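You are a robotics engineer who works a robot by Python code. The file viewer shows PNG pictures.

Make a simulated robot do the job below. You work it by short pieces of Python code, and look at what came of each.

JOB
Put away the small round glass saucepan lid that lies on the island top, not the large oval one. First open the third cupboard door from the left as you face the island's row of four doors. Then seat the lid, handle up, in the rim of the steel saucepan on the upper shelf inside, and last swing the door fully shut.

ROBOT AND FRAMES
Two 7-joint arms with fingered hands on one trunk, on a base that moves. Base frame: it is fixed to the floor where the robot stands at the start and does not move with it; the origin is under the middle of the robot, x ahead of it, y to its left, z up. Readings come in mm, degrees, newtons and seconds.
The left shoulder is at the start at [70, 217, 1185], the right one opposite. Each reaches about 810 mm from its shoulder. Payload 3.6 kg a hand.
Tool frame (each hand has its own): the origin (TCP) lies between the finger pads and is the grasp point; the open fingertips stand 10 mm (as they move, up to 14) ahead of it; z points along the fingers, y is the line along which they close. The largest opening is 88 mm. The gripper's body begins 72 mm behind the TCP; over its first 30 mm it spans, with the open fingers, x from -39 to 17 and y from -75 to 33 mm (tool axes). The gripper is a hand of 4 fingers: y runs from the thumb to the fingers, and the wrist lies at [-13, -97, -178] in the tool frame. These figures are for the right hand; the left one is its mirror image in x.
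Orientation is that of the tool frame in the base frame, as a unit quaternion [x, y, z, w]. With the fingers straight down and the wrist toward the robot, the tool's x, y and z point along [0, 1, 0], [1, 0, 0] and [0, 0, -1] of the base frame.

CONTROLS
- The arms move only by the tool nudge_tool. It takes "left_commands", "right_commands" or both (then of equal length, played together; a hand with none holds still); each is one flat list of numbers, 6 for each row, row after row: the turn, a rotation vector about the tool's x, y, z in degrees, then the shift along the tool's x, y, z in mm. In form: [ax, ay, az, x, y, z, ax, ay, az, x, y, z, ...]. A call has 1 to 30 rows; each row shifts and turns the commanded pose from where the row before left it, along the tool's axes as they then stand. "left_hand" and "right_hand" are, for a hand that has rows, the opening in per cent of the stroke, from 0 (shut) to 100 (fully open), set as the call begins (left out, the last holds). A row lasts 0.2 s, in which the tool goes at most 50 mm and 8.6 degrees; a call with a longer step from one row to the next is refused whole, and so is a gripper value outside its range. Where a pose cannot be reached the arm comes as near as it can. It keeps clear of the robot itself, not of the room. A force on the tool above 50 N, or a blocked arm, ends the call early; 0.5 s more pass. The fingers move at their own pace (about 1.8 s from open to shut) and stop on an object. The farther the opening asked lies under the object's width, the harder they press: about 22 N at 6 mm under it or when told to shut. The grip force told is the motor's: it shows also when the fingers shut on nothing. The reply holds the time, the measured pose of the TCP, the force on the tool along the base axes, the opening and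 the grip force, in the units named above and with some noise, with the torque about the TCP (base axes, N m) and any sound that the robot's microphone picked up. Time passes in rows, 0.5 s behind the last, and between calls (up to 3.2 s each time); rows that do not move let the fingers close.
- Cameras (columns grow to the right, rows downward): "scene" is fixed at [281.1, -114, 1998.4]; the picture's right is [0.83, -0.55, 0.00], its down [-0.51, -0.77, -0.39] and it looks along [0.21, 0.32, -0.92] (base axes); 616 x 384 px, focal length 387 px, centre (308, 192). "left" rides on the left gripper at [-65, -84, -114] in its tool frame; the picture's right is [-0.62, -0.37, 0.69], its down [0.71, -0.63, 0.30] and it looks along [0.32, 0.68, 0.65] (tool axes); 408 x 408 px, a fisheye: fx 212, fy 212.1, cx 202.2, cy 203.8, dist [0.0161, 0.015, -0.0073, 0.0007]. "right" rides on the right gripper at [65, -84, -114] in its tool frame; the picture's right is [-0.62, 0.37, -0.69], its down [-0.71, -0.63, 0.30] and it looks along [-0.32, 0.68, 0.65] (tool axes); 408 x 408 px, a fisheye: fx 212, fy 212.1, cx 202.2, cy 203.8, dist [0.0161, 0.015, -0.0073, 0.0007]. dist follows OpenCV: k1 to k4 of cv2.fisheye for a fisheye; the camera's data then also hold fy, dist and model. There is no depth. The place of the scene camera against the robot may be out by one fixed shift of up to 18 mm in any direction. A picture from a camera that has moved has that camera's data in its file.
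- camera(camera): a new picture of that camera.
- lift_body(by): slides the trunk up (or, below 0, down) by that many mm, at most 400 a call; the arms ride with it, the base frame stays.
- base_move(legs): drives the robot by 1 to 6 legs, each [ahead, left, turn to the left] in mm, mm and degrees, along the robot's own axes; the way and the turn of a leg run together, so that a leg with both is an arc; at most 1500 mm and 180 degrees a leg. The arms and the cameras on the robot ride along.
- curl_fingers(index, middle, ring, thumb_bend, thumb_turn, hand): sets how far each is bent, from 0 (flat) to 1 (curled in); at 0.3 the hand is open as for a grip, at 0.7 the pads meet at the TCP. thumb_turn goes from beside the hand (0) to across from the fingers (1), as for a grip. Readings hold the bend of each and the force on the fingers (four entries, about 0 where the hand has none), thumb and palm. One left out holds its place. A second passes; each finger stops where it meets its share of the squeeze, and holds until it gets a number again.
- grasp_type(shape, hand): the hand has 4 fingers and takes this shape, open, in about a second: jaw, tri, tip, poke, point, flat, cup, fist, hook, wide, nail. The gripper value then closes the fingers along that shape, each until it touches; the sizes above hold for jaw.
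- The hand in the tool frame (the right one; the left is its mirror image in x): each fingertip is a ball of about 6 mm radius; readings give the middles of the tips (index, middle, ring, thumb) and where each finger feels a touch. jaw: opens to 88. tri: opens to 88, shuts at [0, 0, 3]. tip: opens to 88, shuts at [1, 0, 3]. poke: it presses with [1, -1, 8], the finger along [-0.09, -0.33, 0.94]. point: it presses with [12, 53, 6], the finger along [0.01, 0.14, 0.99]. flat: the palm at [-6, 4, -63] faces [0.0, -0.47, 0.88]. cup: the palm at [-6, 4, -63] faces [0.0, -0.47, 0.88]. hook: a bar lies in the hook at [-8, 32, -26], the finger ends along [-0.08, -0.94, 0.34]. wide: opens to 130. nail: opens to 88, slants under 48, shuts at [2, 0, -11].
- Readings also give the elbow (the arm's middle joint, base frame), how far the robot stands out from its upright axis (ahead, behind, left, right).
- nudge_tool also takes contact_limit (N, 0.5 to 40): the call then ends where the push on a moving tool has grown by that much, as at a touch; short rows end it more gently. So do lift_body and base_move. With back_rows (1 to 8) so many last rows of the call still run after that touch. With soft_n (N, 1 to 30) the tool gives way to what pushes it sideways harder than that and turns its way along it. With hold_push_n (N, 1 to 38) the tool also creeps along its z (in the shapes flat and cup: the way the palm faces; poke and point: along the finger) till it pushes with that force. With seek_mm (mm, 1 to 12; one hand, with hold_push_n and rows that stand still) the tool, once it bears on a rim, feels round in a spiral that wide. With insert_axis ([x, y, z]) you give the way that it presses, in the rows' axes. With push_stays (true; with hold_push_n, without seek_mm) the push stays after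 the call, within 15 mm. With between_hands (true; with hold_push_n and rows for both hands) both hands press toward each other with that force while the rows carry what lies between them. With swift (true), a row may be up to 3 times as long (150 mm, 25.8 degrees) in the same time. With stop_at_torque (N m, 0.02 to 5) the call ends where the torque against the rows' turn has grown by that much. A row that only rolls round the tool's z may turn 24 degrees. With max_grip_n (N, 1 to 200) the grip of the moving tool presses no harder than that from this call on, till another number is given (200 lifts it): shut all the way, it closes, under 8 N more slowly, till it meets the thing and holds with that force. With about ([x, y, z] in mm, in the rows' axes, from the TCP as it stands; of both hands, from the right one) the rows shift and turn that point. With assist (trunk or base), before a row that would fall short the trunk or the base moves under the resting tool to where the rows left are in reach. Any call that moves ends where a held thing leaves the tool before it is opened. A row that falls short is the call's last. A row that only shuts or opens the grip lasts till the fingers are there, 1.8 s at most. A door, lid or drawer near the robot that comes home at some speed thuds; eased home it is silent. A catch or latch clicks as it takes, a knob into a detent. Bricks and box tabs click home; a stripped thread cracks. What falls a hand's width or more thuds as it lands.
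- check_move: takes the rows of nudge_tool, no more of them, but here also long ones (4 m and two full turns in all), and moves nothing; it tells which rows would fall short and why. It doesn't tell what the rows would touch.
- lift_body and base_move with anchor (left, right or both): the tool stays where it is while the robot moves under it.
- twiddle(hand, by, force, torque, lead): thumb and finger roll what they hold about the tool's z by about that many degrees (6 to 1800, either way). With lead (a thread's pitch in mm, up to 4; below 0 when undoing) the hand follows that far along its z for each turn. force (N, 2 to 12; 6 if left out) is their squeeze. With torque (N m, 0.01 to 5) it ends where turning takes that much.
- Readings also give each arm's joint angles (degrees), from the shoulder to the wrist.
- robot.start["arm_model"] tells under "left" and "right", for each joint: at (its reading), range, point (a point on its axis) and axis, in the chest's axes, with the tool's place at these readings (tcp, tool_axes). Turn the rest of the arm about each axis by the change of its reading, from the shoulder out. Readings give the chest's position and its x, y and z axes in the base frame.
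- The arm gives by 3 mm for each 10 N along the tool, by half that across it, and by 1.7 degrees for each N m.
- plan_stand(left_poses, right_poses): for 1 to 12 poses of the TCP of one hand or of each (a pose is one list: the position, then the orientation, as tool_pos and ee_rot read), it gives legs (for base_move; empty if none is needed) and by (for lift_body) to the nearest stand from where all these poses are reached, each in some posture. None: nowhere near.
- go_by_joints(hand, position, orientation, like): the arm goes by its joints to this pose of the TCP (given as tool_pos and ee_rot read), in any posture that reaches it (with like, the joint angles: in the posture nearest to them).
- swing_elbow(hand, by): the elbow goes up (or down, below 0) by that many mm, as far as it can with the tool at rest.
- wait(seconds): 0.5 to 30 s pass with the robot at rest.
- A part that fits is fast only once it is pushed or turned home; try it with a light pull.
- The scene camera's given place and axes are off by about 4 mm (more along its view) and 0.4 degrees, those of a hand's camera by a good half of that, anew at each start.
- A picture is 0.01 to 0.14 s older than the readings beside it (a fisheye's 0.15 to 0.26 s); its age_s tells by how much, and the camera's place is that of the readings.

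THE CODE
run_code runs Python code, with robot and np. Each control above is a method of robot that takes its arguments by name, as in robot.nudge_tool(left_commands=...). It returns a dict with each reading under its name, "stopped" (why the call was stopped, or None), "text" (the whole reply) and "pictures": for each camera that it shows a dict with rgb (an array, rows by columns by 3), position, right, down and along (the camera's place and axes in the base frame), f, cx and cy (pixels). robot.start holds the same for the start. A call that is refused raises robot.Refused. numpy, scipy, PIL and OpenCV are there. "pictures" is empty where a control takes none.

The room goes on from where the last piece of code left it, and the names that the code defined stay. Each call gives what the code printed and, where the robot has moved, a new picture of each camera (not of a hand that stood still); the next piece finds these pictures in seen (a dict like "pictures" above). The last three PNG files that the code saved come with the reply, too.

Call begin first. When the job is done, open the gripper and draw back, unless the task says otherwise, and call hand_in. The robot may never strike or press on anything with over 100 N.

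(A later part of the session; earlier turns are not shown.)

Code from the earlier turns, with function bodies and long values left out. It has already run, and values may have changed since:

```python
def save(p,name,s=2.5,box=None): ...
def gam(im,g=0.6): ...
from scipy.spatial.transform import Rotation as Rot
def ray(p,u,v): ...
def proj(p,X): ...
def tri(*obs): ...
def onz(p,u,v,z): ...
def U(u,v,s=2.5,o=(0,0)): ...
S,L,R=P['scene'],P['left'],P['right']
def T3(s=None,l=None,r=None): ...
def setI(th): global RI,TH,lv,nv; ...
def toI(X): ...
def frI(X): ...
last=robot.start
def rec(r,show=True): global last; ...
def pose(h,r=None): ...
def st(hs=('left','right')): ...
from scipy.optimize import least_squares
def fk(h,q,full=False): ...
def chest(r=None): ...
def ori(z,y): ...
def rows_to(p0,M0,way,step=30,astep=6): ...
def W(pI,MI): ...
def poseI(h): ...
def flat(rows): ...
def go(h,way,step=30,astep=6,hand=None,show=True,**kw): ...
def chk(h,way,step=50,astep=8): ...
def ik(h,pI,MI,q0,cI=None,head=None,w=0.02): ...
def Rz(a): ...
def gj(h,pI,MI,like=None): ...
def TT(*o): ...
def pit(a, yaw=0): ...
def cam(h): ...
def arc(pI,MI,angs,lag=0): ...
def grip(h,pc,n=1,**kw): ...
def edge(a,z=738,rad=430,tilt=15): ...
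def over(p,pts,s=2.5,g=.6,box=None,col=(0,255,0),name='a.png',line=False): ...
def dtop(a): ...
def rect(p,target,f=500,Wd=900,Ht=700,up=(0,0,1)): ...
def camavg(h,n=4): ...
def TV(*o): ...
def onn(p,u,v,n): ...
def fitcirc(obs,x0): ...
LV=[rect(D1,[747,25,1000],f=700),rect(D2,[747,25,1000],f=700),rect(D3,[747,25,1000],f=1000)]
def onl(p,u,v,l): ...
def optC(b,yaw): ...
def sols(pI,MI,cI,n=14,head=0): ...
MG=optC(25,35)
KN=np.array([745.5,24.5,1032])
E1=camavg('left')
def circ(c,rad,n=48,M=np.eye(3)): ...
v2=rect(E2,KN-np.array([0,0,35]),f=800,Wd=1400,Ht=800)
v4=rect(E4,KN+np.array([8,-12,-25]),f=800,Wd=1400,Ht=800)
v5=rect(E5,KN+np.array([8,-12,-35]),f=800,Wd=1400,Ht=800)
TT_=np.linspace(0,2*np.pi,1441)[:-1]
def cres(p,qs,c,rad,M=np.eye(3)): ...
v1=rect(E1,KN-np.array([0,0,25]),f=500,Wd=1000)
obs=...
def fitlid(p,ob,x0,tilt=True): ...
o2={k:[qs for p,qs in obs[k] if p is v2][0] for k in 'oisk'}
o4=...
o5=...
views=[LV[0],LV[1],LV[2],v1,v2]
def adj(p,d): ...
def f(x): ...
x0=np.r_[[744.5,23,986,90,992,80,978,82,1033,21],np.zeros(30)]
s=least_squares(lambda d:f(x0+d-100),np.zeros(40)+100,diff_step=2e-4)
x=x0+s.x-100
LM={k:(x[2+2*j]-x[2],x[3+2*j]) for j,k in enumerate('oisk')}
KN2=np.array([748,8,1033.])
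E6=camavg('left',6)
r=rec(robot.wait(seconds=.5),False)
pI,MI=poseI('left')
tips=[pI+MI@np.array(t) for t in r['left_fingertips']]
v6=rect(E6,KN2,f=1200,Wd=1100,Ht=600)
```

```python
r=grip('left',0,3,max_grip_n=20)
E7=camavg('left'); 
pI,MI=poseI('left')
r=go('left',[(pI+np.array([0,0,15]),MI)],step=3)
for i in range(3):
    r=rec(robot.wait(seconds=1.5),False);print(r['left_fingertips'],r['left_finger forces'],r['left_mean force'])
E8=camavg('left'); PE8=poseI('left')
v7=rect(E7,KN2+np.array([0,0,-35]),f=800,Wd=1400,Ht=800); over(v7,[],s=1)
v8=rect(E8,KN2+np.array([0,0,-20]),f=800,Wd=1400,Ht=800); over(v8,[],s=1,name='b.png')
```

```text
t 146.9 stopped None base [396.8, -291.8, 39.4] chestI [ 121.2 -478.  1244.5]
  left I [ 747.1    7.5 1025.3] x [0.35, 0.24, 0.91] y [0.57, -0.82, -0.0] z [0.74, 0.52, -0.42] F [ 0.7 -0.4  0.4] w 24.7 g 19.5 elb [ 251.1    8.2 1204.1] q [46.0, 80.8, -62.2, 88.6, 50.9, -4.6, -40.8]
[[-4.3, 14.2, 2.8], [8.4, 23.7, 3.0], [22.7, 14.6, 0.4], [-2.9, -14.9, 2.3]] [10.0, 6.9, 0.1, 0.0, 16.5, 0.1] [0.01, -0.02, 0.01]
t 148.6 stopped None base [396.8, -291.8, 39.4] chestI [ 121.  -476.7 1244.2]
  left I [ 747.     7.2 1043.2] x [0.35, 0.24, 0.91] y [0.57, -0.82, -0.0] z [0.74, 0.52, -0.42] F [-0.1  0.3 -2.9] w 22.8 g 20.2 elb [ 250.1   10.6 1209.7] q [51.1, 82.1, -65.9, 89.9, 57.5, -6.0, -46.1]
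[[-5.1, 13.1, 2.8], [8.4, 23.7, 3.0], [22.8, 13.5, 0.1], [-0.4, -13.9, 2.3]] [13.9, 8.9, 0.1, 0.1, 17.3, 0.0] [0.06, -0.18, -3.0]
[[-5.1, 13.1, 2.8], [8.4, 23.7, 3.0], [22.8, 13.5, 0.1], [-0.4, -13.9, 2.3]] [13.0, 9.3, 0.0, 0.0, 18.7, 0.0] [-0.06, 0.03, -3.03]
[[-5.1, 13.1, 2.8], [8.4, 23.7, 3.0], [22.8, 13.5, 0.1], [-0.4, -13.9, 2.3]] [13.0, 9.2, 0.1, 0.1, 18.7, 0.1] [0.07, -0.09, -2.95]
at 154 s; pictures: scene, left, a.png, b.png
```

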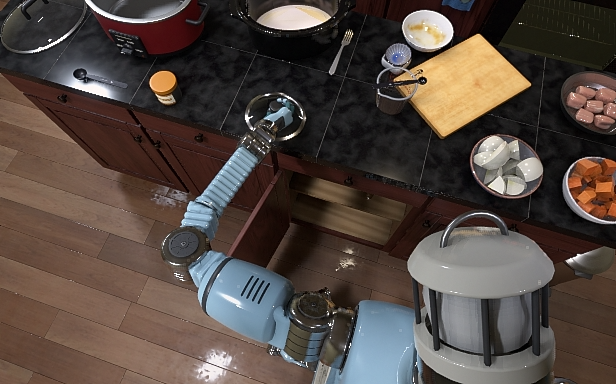

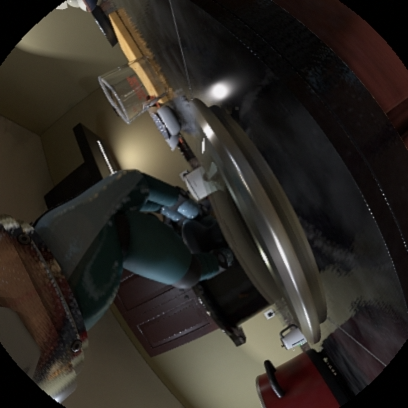

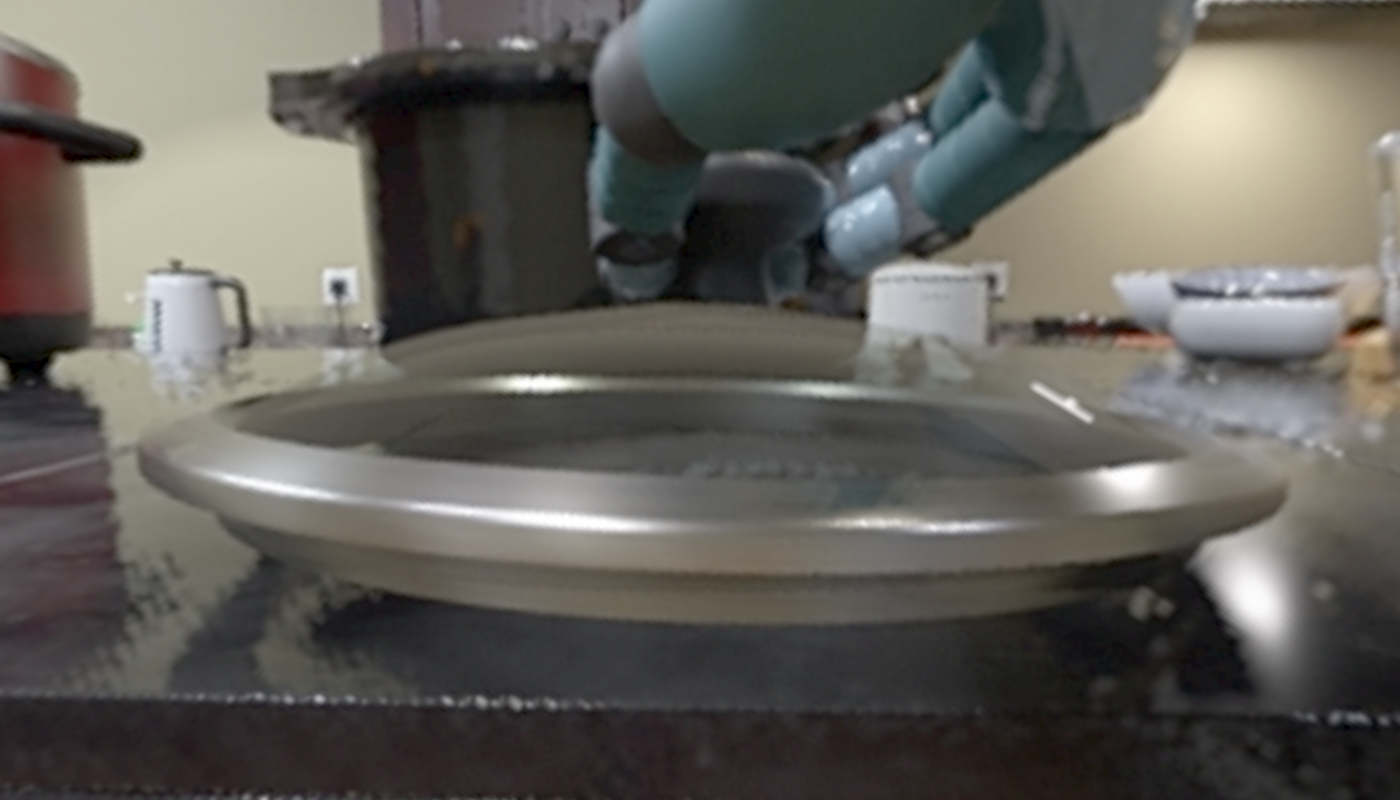

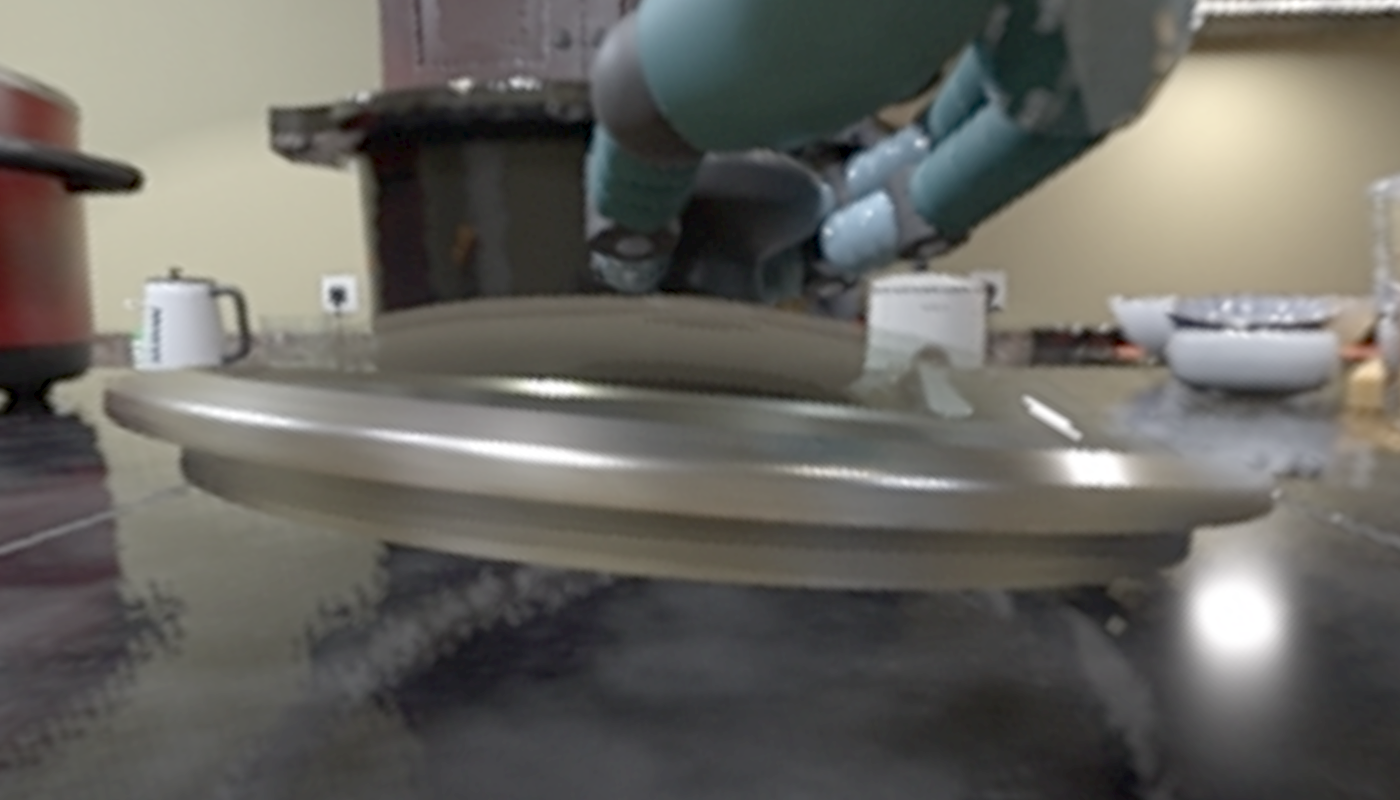

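```python
o8={'o':[(104,405),(200,448),(400,481),(600,507),(800,524),(1000,533),(1150,530),(1276,500)],'s':[(181,470),(300,519),(500,560),(700,581),(900,591),(1100,585),(1189,552)]}
for x0 in ([745,10,1005,5,15],[745,10,1005,-10,15]):
    c,M,e=fitlid(v8,o8,x0); print(c,np.degrees(M[:2,2]),'knob',c+M[:,2]*LM['k'][0],e)
over(v8,sum([circ(c+M[:,2]*LM[k][0],LM[k][1],72,M) for k in 'oisk'],[]),s=1)
pI,MI=PE8
LC=MI.T@(c-pI); LN=MI.T@M[:,2]; print(LC,np.round(LN,3))
```

```text
[ 741.9    8.7 1009.3] [ 4.  -4.7] knob [ 745.1    4.9 1055.1] [-0.3  0.1 -0.4  0.2  0.3  0.2 -0.4  0.3  0.6 -0.6  0.1 -0.2 -0.1  0.7 -0.3]
[ 741.9    8.7 1009.3] [ 4.  -4.7] knob [ 745.1    4.9 1055.1] [-0.3  0.2 -0.4  0.2  0.3  0.2 -0.4  0.3  0.6 -0.6  0.1 -0.2 -0.1  0.7 -0.3]
[-32.1  -4.2  11.3] [ 0.9  0.1 -0.4]
at 154 s; pictures: a.png
```

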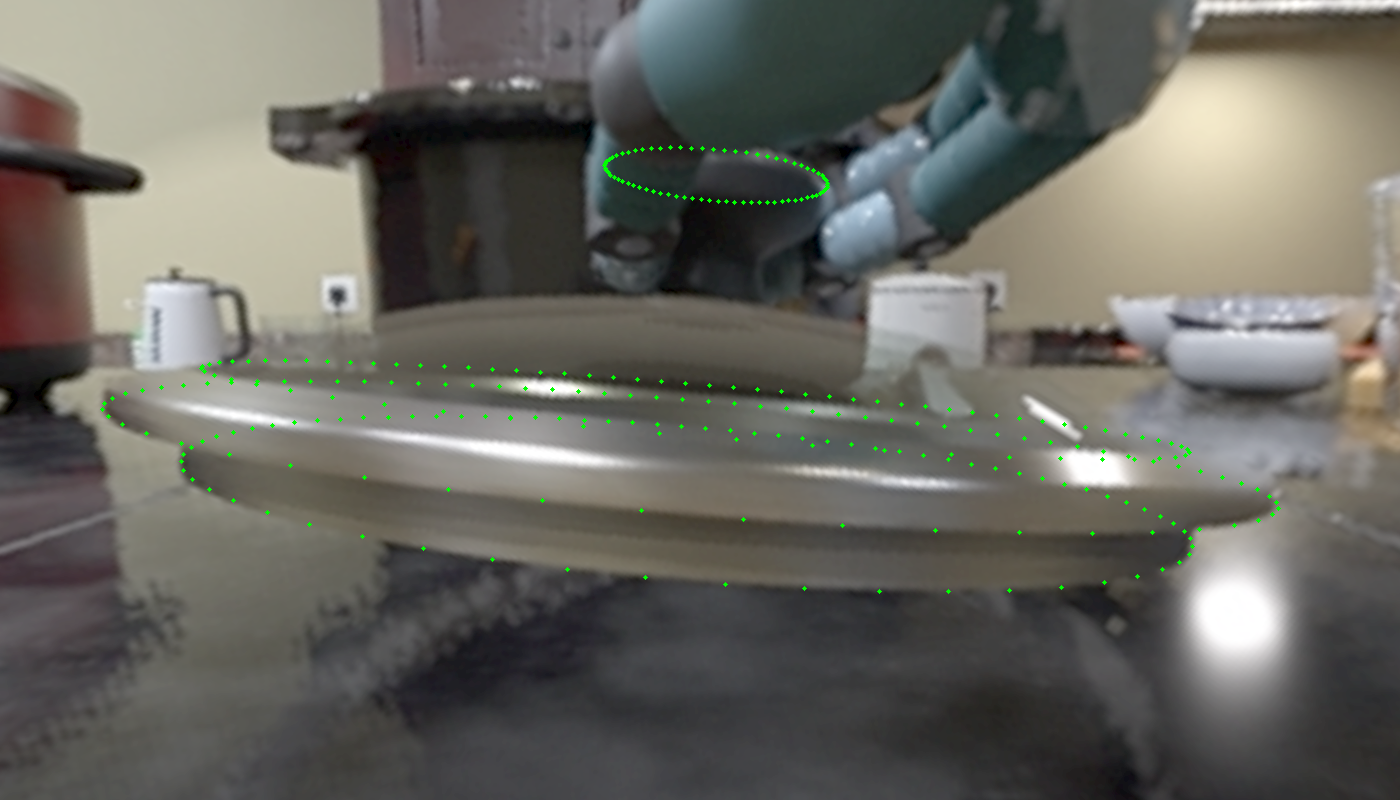

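```python
def level(MI):
    nn=MI@LN; ax=np.cross(nn,[0,0,1]); return Rot.from_rotvec(ax/np.linalg.norm(ax)*np.arcsin(np.linalg.norm(ax))).as_matrix()@MI
ML35=level(MG)
def lidpose(c,yaw):
    M=Rz(yaw-35)@ML35; return (np.array(c,float)-M@LC,M)
p_,M_=lidpose([0,0,0],0); print('tcp',p_,'wrist',p_+M_@[13,-97,-178],'cam',p_+M_@[-65,-84,-114])
def hold(): print(last['left_fingertips'],last['left_finger forces'])
r=go('left',[lidpose([742,8,1060],35),lidpose([730,-20,1130],30)],step=10,astep=2); hold()
r=rec(robot.base_move(legs=[[-200,-80,0]])); hold()
way=[lidpose([490,-230,1200],10)]
chk('left',way)
```

```text
tcp [ 3.  -0.6 34.2] wrist [-153.7  105.1  108.7] cam [-127.7   81.7   13.2]
t 157.0 stopped None base [396.8, -291.8, 39.4] chestI [ 121.  -477.9 1249. ]
  left I [ 733.   -19.  1163.2] x [0.31, 0.29, 0.9] y [0.5, -0.86, 0.11] z [0.81, 0.42, -0.41] F [-0.1  0.7 -3.5] w 22.9 g 20.0 elb [ 220.    15.3 1248.8] q [62.6, 90.3, -64.4, 99.1, 97.3, -13.7, -77.5]
[[-5.2, 12.4, 3.3], [8.7, 23.3, 3.1], [22.8, 13.5, 0.1], [-0.6, -14.6, 1.9]] [12.7, 10.2, 0.1, 0.1, 20.0, 0.0]
t 160.7 stopped None base [294.2, -479.4, 39.5] chestI [ -78.9 -554.3 1250.3]
  left I [ 534.   -95.5 1161.1] x [0.31, 0.3, 0.9] y [0.5, -0.86, 0.11] z [0.81, 0.42, -0.42] F [-0.1 -0.2 -3.3] w 23.0 g 20.1 elb [  21.6  -61.7 1249.1] q [62.5, 90.3, -64.4, 99.2, 97.1, -13.6, -77.3]
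  right I [  148.3 -1161.6  1231.2] x [0.82, 0.57, -0.01] y [0.57, -0.82, 0.0] z [-0.0, -0.01, -1.0] F [0.2 0.2 0. ] w 87.4 g 0.0 elb [-185.6 -992.7 1253.7] q [92.2, 133.8, -62.0, 116.5, -100.2, 87.3, -145.1]
[[-5.0, 12.7, 2.5], [8.6, 22.9, 2.6], [22.8, 13.5, 0.1], [-1.4, -14.1, 1.8]] [12.7, 9.8, 0.0, 0.1, 20.3, 0.0]
every row is in reach
left fingertips at the last pose, as now bent (base frame): [[538.0, 127.0, 1231.0], [548.0, 126.0, 1245.0], [542.0, 135.0, 1258.0], [517.0, 145.0, 1231.0]]
at 161 s; pictures: scene, right, left
```

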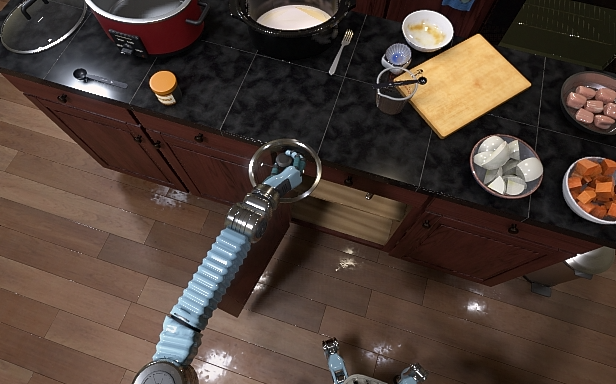

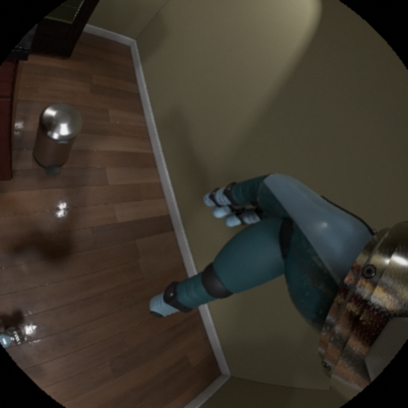

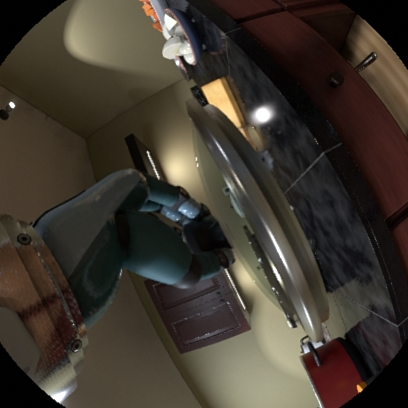

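```python
r=go('left',way,step=15,astep=3); hold()
r=rec(robot.lift_body(by=-350)); hold()
```

```text
t 164.1 stopped None base [294.2, -479.5, 39.5] chestI [ -78.6 -555.5 1257.8]
  left I [ 491.7 -233.  1234.7] x [0.39, 0.16, 0.91] y [0.17, -0.98, 0.1] z [0.91, 0.12, -0.41] F [-0.2  0.1 -4.1] w 23.0 g 19.9 elb [  10.1  -62.8 1266.5] q [66.7, 92.2, -58.3, 113.8, 114.9, -24.2, -91.3]
[[-3.7, 11.5, 1.5], [8.3, 22.9, 1.9], [22.8, 13.5, 0.1], [0.3, -13.9, 1.9]] [11.1, 10.0, 0.1, 0.1, 22.1, 0.0]
t 168.7 stopped None base [294.2, -479.5, 39.5] chestI [ -80.9 -555.9  910.8]
  left I [ 491.2 -233.2  885.2] x [0.39, 0.16, 0.91] y [0.17, -0.98, 0.1] z [0.9, 0.12, -0.41] F [-0.5  0.  -3.4] w 23.1 g 19.6 elb [ 11.5 -60.8 919.7] q [68.0, 92.4, -60.2, 114.0, 115.2, -23.8, -91.8]
  right I [  146.9 -1163.8   882.4] x [0.82, 0.57, -0.01] y [0.57, -0.82, 0.0] z [-0.0, -0.0, -1.0] F [-0.2 -0.2  0.2] w 87.4 g 0.2 elb [-191.3 -986.7  916.8] q [92.4, 134.8, -63.8, 117.5, -100.6, 85.7, -144.7]
[[-4.4, 12.9, 3.1], [8.3, 22.9, 1.9], [22.8, 13.5, 0.1], [-0.9, -13.5, 1.6]] [10.7, 10.0, 0.0, 0.0, 22.4, 0.0]
at 169 s; pictures: scene, right, left
```

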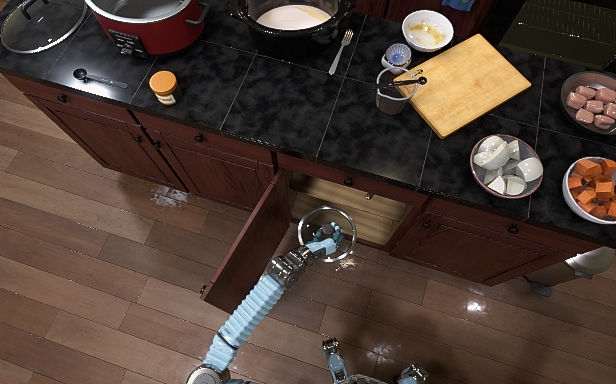

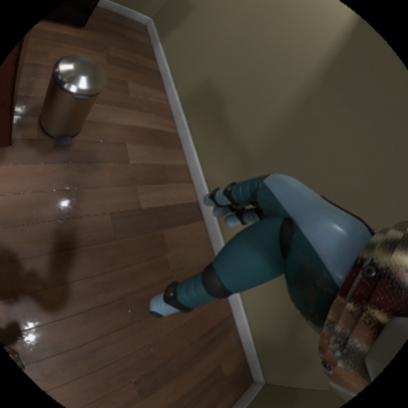

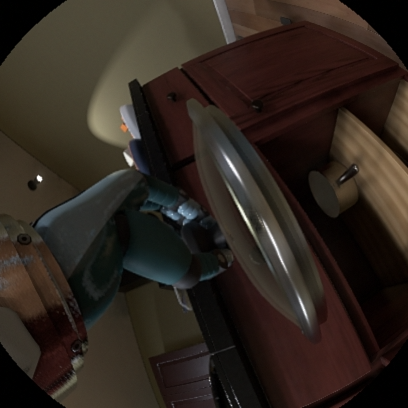

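```python
E9=camavg('left'); r=rec(robot.wait(seconds=.5),False); pI,MI=poseI('left')
c=pI+MI@LC; Ml=np.eye(3)
v9=rect(E9,c,f=800,Wd=1400,Ht=700)
def lidpts(c,n,ks='oisk',N=72):
    ax=np.cross([0,0,1],n); M=Rot.from_rotvec(ax).as_matrix()
    return sum([circ(c+n*LM[k][0],LM[k][1],N,M) for k in ks],[])
over(v9,lidpts(c,MI@LN,'osk',36),s=1,g=.5)
```

```text
at 170 s; pictures: scene, a.png
```

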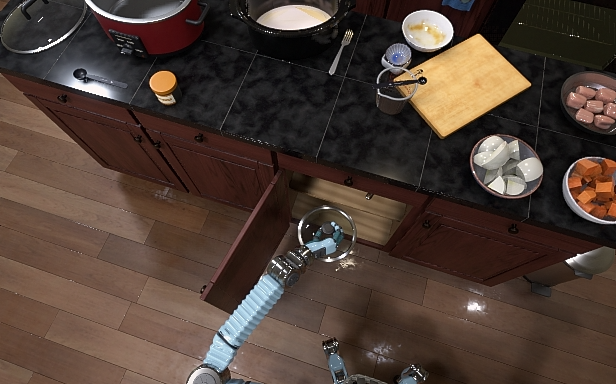

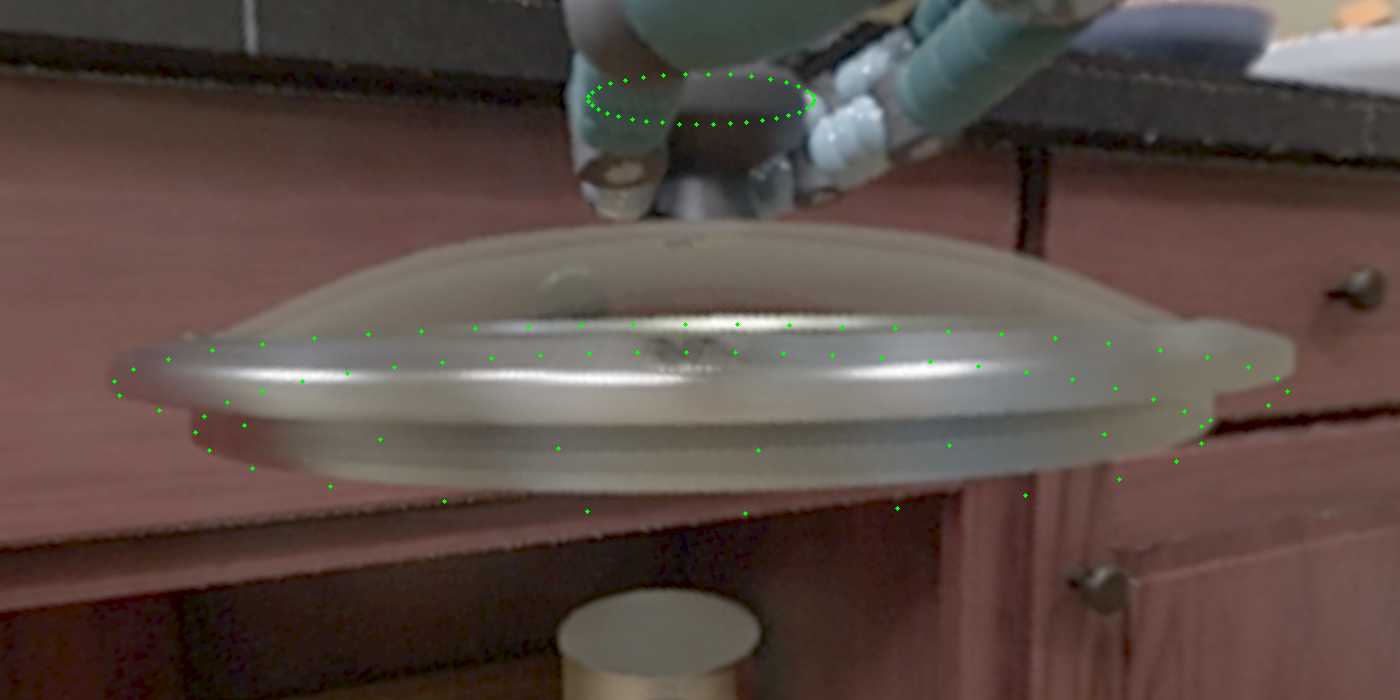

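```python
r=rec(robot.lift_body(by=-320)); hold()
r=go('left',[lidpose([580,-205,525],15)],step=15,astep=3); hold()
F1=camavg('left')
over(rect(F1,[1008,-300,560],f=450,Wd=1200,Ht=800),[],s=1,g=.5)
print(last['stands out'])
```

```text
t 174.2 stopped None base [294.2, -479.5, 39.5] chestI [ -79.3 -556.4  590.7]
  left I [ 491.5 -234.   564.2] x [0.39, 0.16, 0.91] y [0.17, -0.98, 0.1] z [0.91, 0.12, -0.41] F [-0.  -0.4 -2.8] w 23.1 g 19.5 elb [ 11.7 -61.7 595.9] q [68.2, 92.2, -60.1, 113.9, 114.9, -23.9, -91.4]
  right I [  148.3 -1163.6   560.9] x [0.82, 0.57, -0.01] y [0.57, -0.82, 0.0] z [-0.0, -0.0, -1.0] F [ 0.2 -0.2  0.4] w 87.4 g 0.1 elb [-188.  -987.   596.4] q [92.3, 134.9, -63.7, 117.6, -100.6, 85.7, -144.6]
[[-3.8, 11.8, 2.7], [8.3, 22.9, 1.9], [22.8, 13.5, 0.1], [-0.9, -13.5, 1.6]] [10.6, 10.0, 0.0, 0.0, 22.7, 0.0]
t 176.1 stopped None base [294.2, -479.5, 39.5] chestI [ -79.3 -556.4  590.6]
  left I [ 583.7 -203.6  560.3] x [0.37, 0.2, 0.91] y [0.25, -0.96, 0.11] z [0.89, 0.19, -0.41] F [ 0.2 -0.3 -3.5] w 22.6 g 19.8 elb [ 92.9 -83.9 565.6] q [69.7, 73.7, -58.6, 92.0, 104.2, -28.8, -89.8]
[[-6.1, 12.4, 2.6], [10.3, 23.3, 1.8], [22.8, 13.5, 0.1], [-0.9, -13.5, 1.6]] [11.3, 7.9, 0.0, 0.1, 19.9, 0.1]
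[683.0, 322.0, 540.0, 672.0]
at 177 s; pictures: scene, right, left, a.png
```

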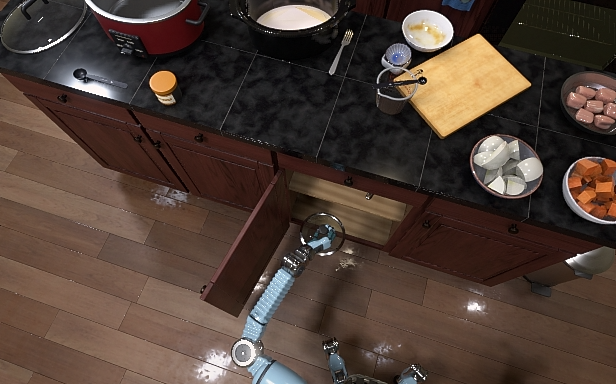

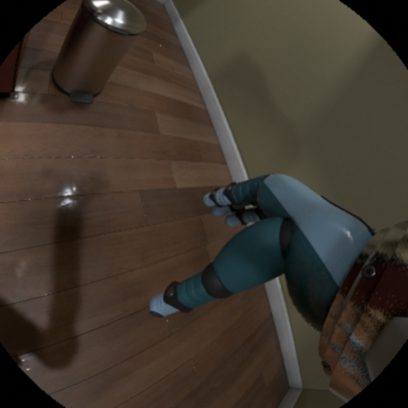

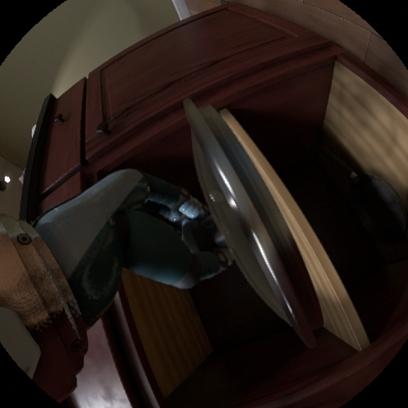

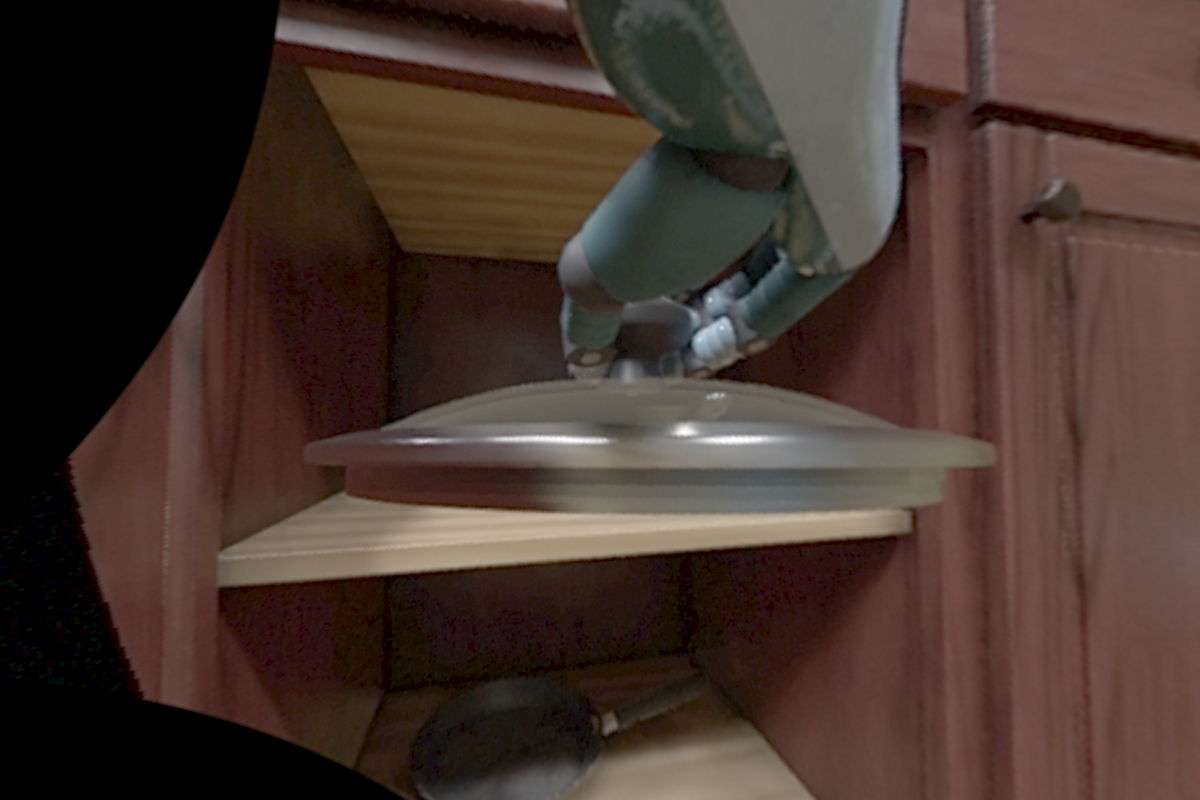

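```python
r=rec(robot.base_move(legs=[[220,0,0]],contact_limit=5)); hold()
F2=camavg('left')
over(rect(F2,[1008,-300,560],f=450,Wd=1200,Ht=800),[],s=1,g=.5)
```

```text
t 181.5 stopped None base [464.7, -342.7, 39.3] chestI [ 141.5 -557.3  590.1]
  left I [ 802.7 -202.6  559.2] x [0.37, 0.2, 0.91] y [0.26, -0.96, 0.11] z [0.89, 0.2, -0.41] F [-0.8  0.9 -2.3] w 22.4 g 20.7 elb [313.3 -78.7 570.3] q [69.7, 73.8, -58.6, 92.1, 104.3, -28.9, -89.6]
  right I [  371.7 -1164.5   560.8] x [0.82, 0.58, -0.0] y [0.58, -0.82, 0.0] z [-0.0, -0.0, -1.0] F [ 0.1  0.  -1. ] w 87.4 g 0.1 elb [  34.6 -986.6  596.2] q [92.3, 134.9, -63.8, 117.6, -100.6, 85.6, -144.6]
[[-6.1, 12.4, 2.6], [8.5, 24.2, 2.4], [22.8, 13.5, 0.1], [0.7, -13.7, 2.9]] [7.3, 11.7, 0.0, 0.0, 22.0, 0.0]
at 182 s; pictures: scene, right, left, a.png
```

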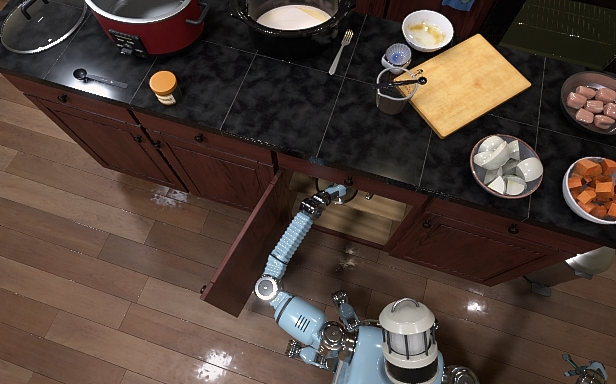

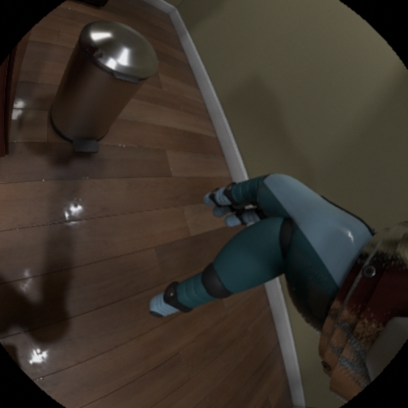

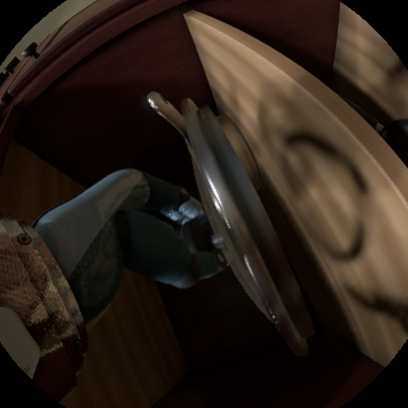

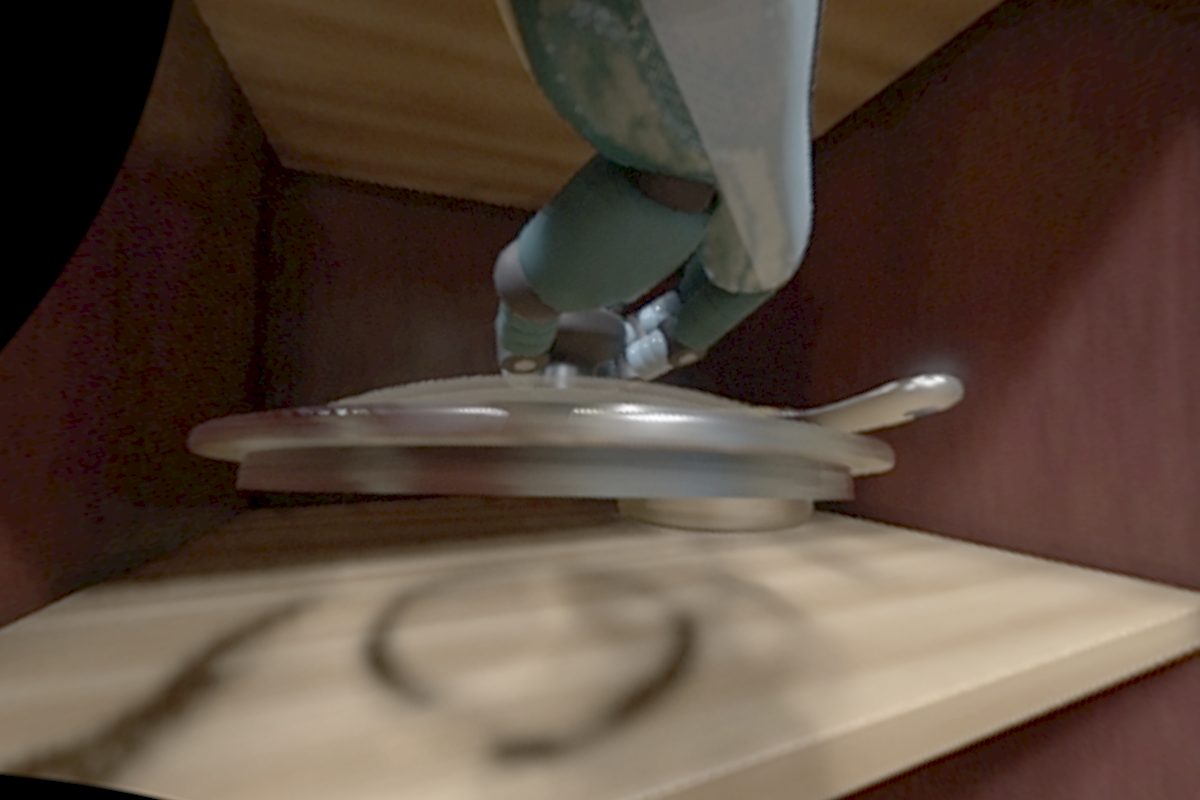

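```python
def lidview(n=4,name='a.png',g=.45,pts=True,extra=[]):
    global LP,LPose,LVw
    LP=camavg('left',n)
    # tool pose consistent with the picture's camera data
    Cm=np.stack([LP['right'],LP['down'],LP['along']],1); u,_,vt=np.linalg.svd(Cm@CT.T); M=u@vt
    pI=toI(LP['position']-M@CP); MI=RI.T@M; LPose=(pI,MI)
    c=pI+MI@LC
    LVw=rect(LP,c,f=800,Wd=1400,Ht=700)
    over(LVw,(lidpts(c,MI@LN,'os',36) if pts else [])+extra,s=1,g=g,name=name)
    return LVw
p_,M_=pose('left',robot.start); CT=M_.T@np.stack([L['right'],L['down'],L['along']],1); CP=M_.T@(L['position']-p_); print(np.round(CT,3).tolist(),CP)
v=lidview()
```

```text
[[-0.62, 0.715, 0.324], [-0.368, -0.63, 0.684], [0.693, 0.305, 0.654]] [ -65.4  -84.1 -112.6]
at 183 s; pictures: scene, a.png
```

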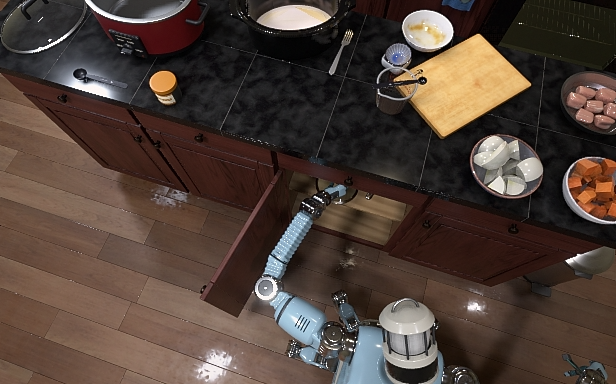

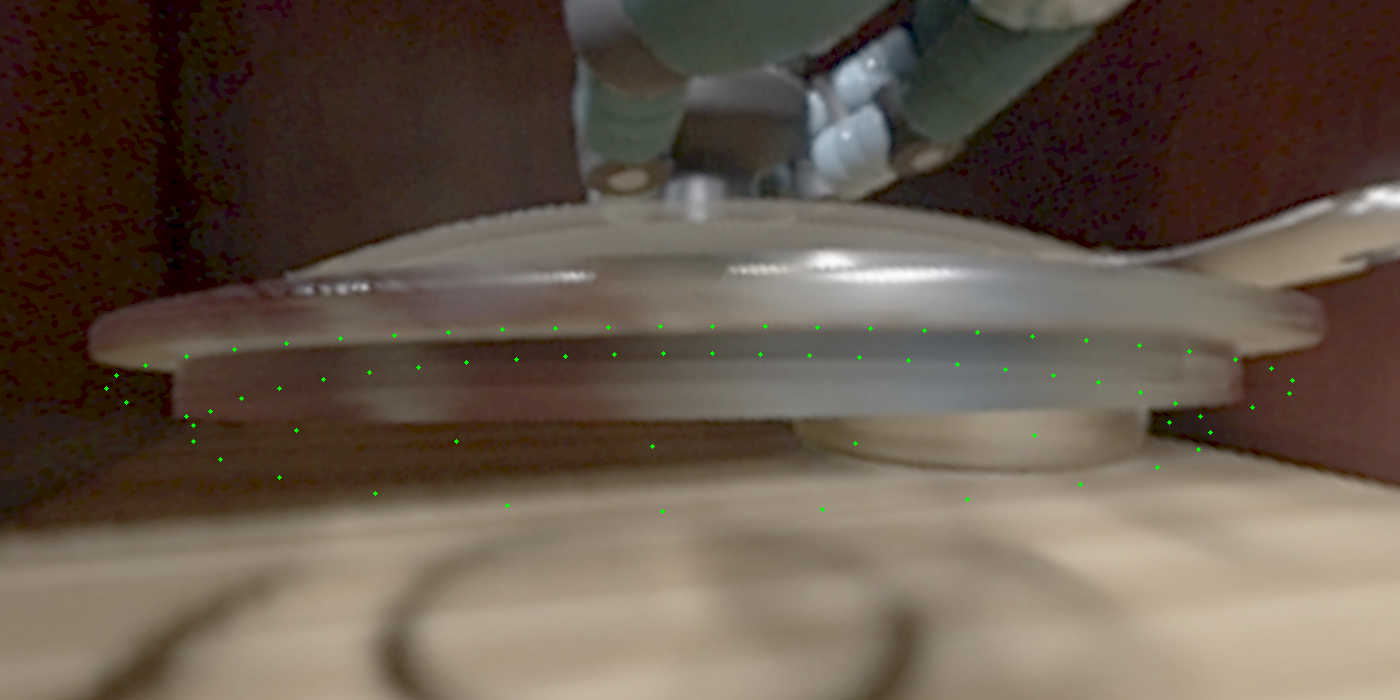

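```python
def refit(ob):
    global LC,LN,ML35
    pI,MI=LPose; c0=pI+MI@LC
    c,M,e=fitlid(LVw,ob,[*c0,0,8]); print('lid',c,'tilt',np.degrees(M[:2,2]),e)
    LC=MI.T@(c-pI); LN=MI.T@M[:,2]; ML35=level(MG); print(LC,np.round(LN,3).tolist())
    p_,M_=lidpose([0,0,0],0); print('tcp',p_,'wrist',p_+M_@[13,-97,-178],'cam',p_+M_@CP)
    over(LVw,lidpts(c,M[:,2],'osk',72),s=1,g=.45)
refit({'o':[(90,352),(1326,331),(400,336),(700,328),(1000,325)],'s':[(173,417),(1243,403),(500,421),(700,419),(900,414)]})
```

```text
lid [ 787.8 -201.1  529.8] tilt [ 4.2 -0.3] [-3.  -2.9  1.1  2.2  1.4  1.3  1.6 -1.2 -1.4 -1.5]
[-32.2  -8.1   0.7] [0.929, 0.131, -0.347]
tcp [10.6 -4.1 31.2] wrist [-151.   102.6   92.4] cam [-117.4   77.    -1.5]
at 183 s; pictures: a.png
```

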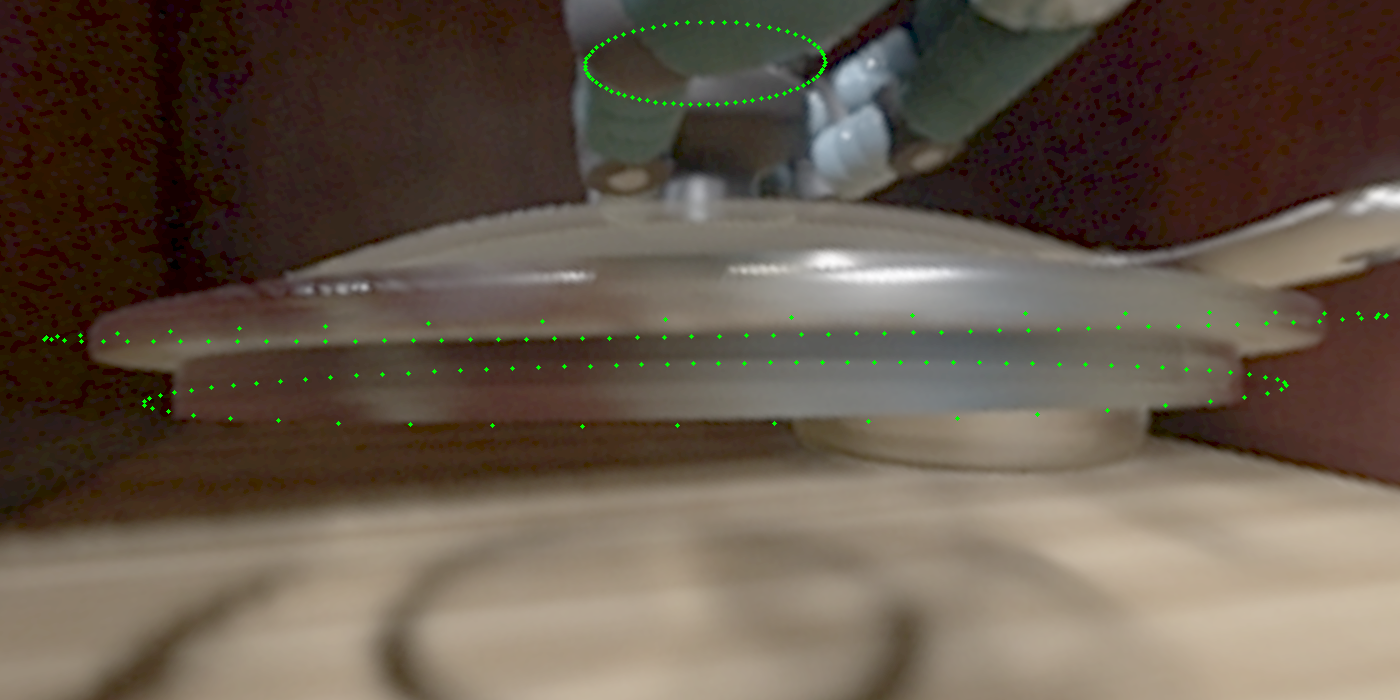

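```python
LM['t']=(0.0,LM['s'][1])
def eres(p,ob,c,rad,M):
    pts=np.array(c)+np.stack([rad*np.cos(TT_),rad*np.sin(TT_),0*TT_],1)@M.T
    B=frI(pts); uv=proj(p,B); out=[]
    i0,i1=uv[:,0].argmin(),uv[:,0].argmax()
    if ob.get('L') is not None: out+=[uv[i0,0]-ob['L'][0]]+([.5*(uv[i0,1]-ob['L'][1])] if len(ob['L'])>1 else [])
    if ob.get('R') is not None: out+=[uv[i1,0]-ob['R'][0]]+([.5*(uv[i1,1]-ob['R'][1])] if len(ob['R'])>1 else [])
    ia=np.arange(i0,i0+(i1-i0)%1440+1)%1440; ib=np.arange(i0,i0-(i0-i1)%1440-1,-1)%1440
    d=np.linalg.norm(B-p['position'],axis=1)
    if d[ia].mean()>d[ib].mean(): ia,ib=ib,ia
    for u,v in ob.get('near',[]): out.append(np.interp(u,uv[ia,0],uv[ia,1])-v)
    for u,v in ob.get('far',[]): out.append(np.interp(u,uv[ib,0],uv[ib,1])-v)
    return [o*212/p['f'] for o in out]
def fitlid2(p,ob,x0):
    def f(d):
        x=np.array(x0)+d-100; M=Rot.from_rotvec([x[3]/100,x[4]/100,0]).as_matrix(); out=[]
        for k,o in ob.items(): out+=eres(p,o,x[:3]+M[:,2]*LM[k][0],LM[k][1],M)
        return out
    s=least_squares(f,np.zeros(5)+100,diff_step=2e-3); x=np.array(x0)+s.x-100
    return x[:3],Rot.from_rotvec([x[3]/100,x[4]/100,0]).as_matrix(),np.round(s.fun,1)
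def refit(ob):
    global LC,LN,ML35
    pI,MI=LPose; c0=pI+MI@LC
    c,M,e=fitlid2(LVw,ob,[*c0,0,3]); print('lid',c,'tilt',np.degrees(M[:2,2]),e)
    LC=MI.T@(c-pI); LN=MI.T@M[:,2]; ML35=level(MG); print(LC,np.round(LN,3).tolist())
    p_,M_=lidpose([0,0,0],0); print('tcp',p_,'wrist',p_+M_@[13,-97,-178],'cam',p_+M_@CP)
    over(LVw,lidpts(c,M[:,2],'otsk',72),s=1,g=.45)
refit({'o':{'L':(89,354),'R':(1327,334)},'t':{'near':[(400,338),(700,330),(1000,326)]},'s':{'L':(174,417),'R':(1243,403),'near':[(500,421),(700,419),(900,414)]}})
```

```text
lid [ 794.2 -202.5  524. ] tilt [ 7.5 -1.4] [ 0.   0.2  0.   0.1 -0.4 -0.7  0.   0.1  0.1 -0.2 -0.3  0.3  0.2  0.5]
[-35.4  -5.7   8.6] [0.941, 0.164, -0.296]
tcp [ 2.4  0.3 36.8] wrist [-162.3  108.6   85.8] cam [-123.7   79.9   -5.2]
at 183 s; pictures: a.png
```

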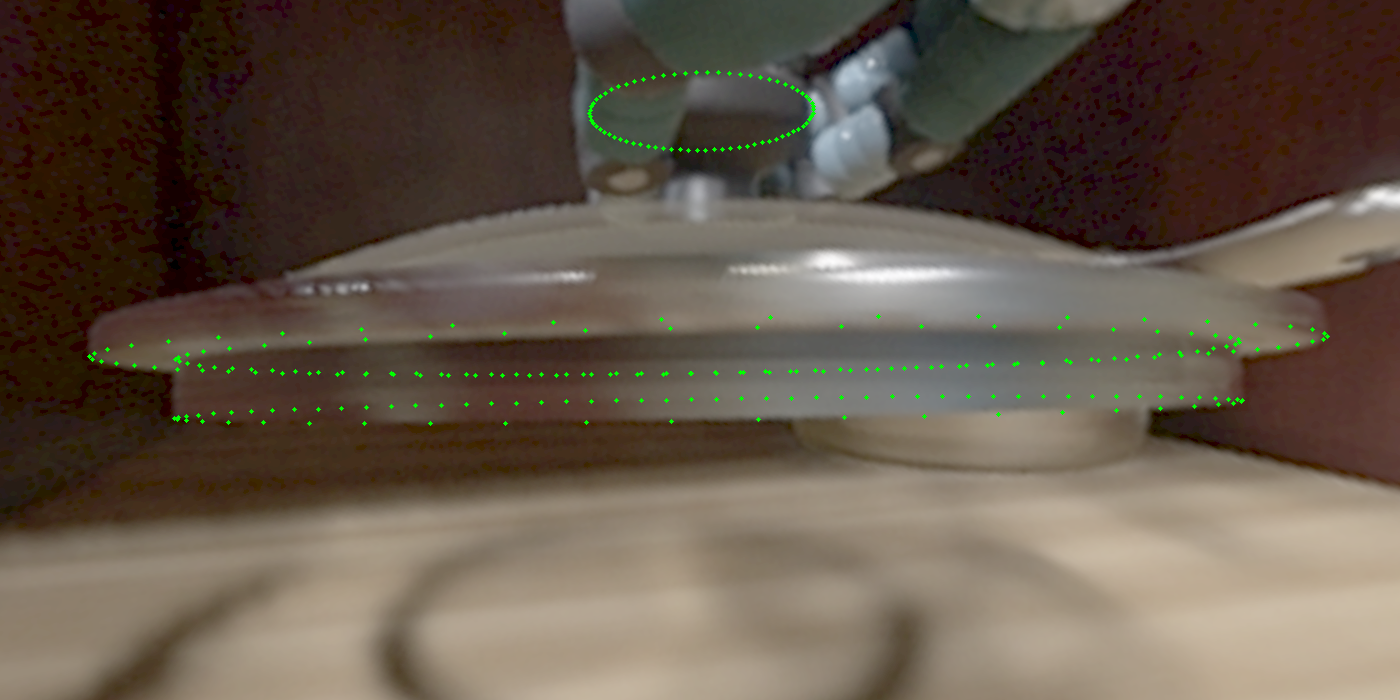

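```python
r=go('left',[lidpose([820,-208,545],15)],step=6,astep=1.5,contact_limit=5); hold()
r=rec(robot.base_move(legs=[[110,0,0]],contact_limit=5)); hold()
way=[lidpose([975,-208,555],13),lidpose([995,-215,590],8)]
chk('left',way+[lidpose([1008,-300,590],-5),lidpose([1008,-407,585],-12),lidpose([1008,-407,550],-12)])
v=lidview()
```

```text
t 184.3 stopped None base [464.5, -342.9, 39.3] chestI [ 141.5 -557.5  590. ]
  left I [ 822.8 -205.7  580.8] x [0.26, 0.22, 0.94] y [0.24, -0.96, 0.16] z [0.94, 0.19, -0.3] F [-1.2  0.5 -3.4] w 23.2 g 19.5 elb [323.1 -85.5 563.1] q [67.9, 70.6, -55.8, 89.3, 107.4, -23.4, -96.5]
[[-5.8, 11.7, 2.3], [8.5, 24.2, 2.4], [22.8, 13.5, 0.1], [-1.9, -14.5, 2.0]] [8.0, 10.3, 0.1, 0.0, 21.2, 0.0]
t 187.8 stopped None base [553.8, -267.6, 39.4] chestI [ 252.  -557.7  590.3]
  left I [ 933.  -207.3  582.2] x [0.26, 0.22, 0.94] y [0.24, -0.96, 0.16] z [0.94, 0.19, -0.3] F [ 0.7 -0.4 -3.3] w 23.2 g 20.0 elb [434.6 -87.5 561.8] q [68.0, 70.6, -55.8, 89.3, 107.4, -23.4, -96.5]
  right I [  480.1 -1162.8   561.1] x [0.82, 0.58, -0.0] y [0.58, -0.82, 0.0] z [-0.0, -0.0, -1.0] F [ 0.1 -0.1  0.2] w 87.4 g 0.0 elb [ 142.3 -991.5  593.6] q [92.3, 134.9, -63.8, 117.6, -100.6, 85.6, -144.6]
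[[-5.8, 11.7, 2.3], [8.5, 24.2, 2.4], [22.8, 13.5, 0.1], [-1.0, -12.6, 1.8]] [7.7, 10.1, 0.0, 0.1, 19.4, 0.0]
every row is in reach
left fingertips at the last pose, as now bent (base frame): [[1043.0, 320.0, 582.0], [1052.0, 314.0, 598.0], [1048.0, 326.0, 610.0], [1033.0, 344.0, 583.0]]
at 188 s; pictures: scene, right, left, a.png
```

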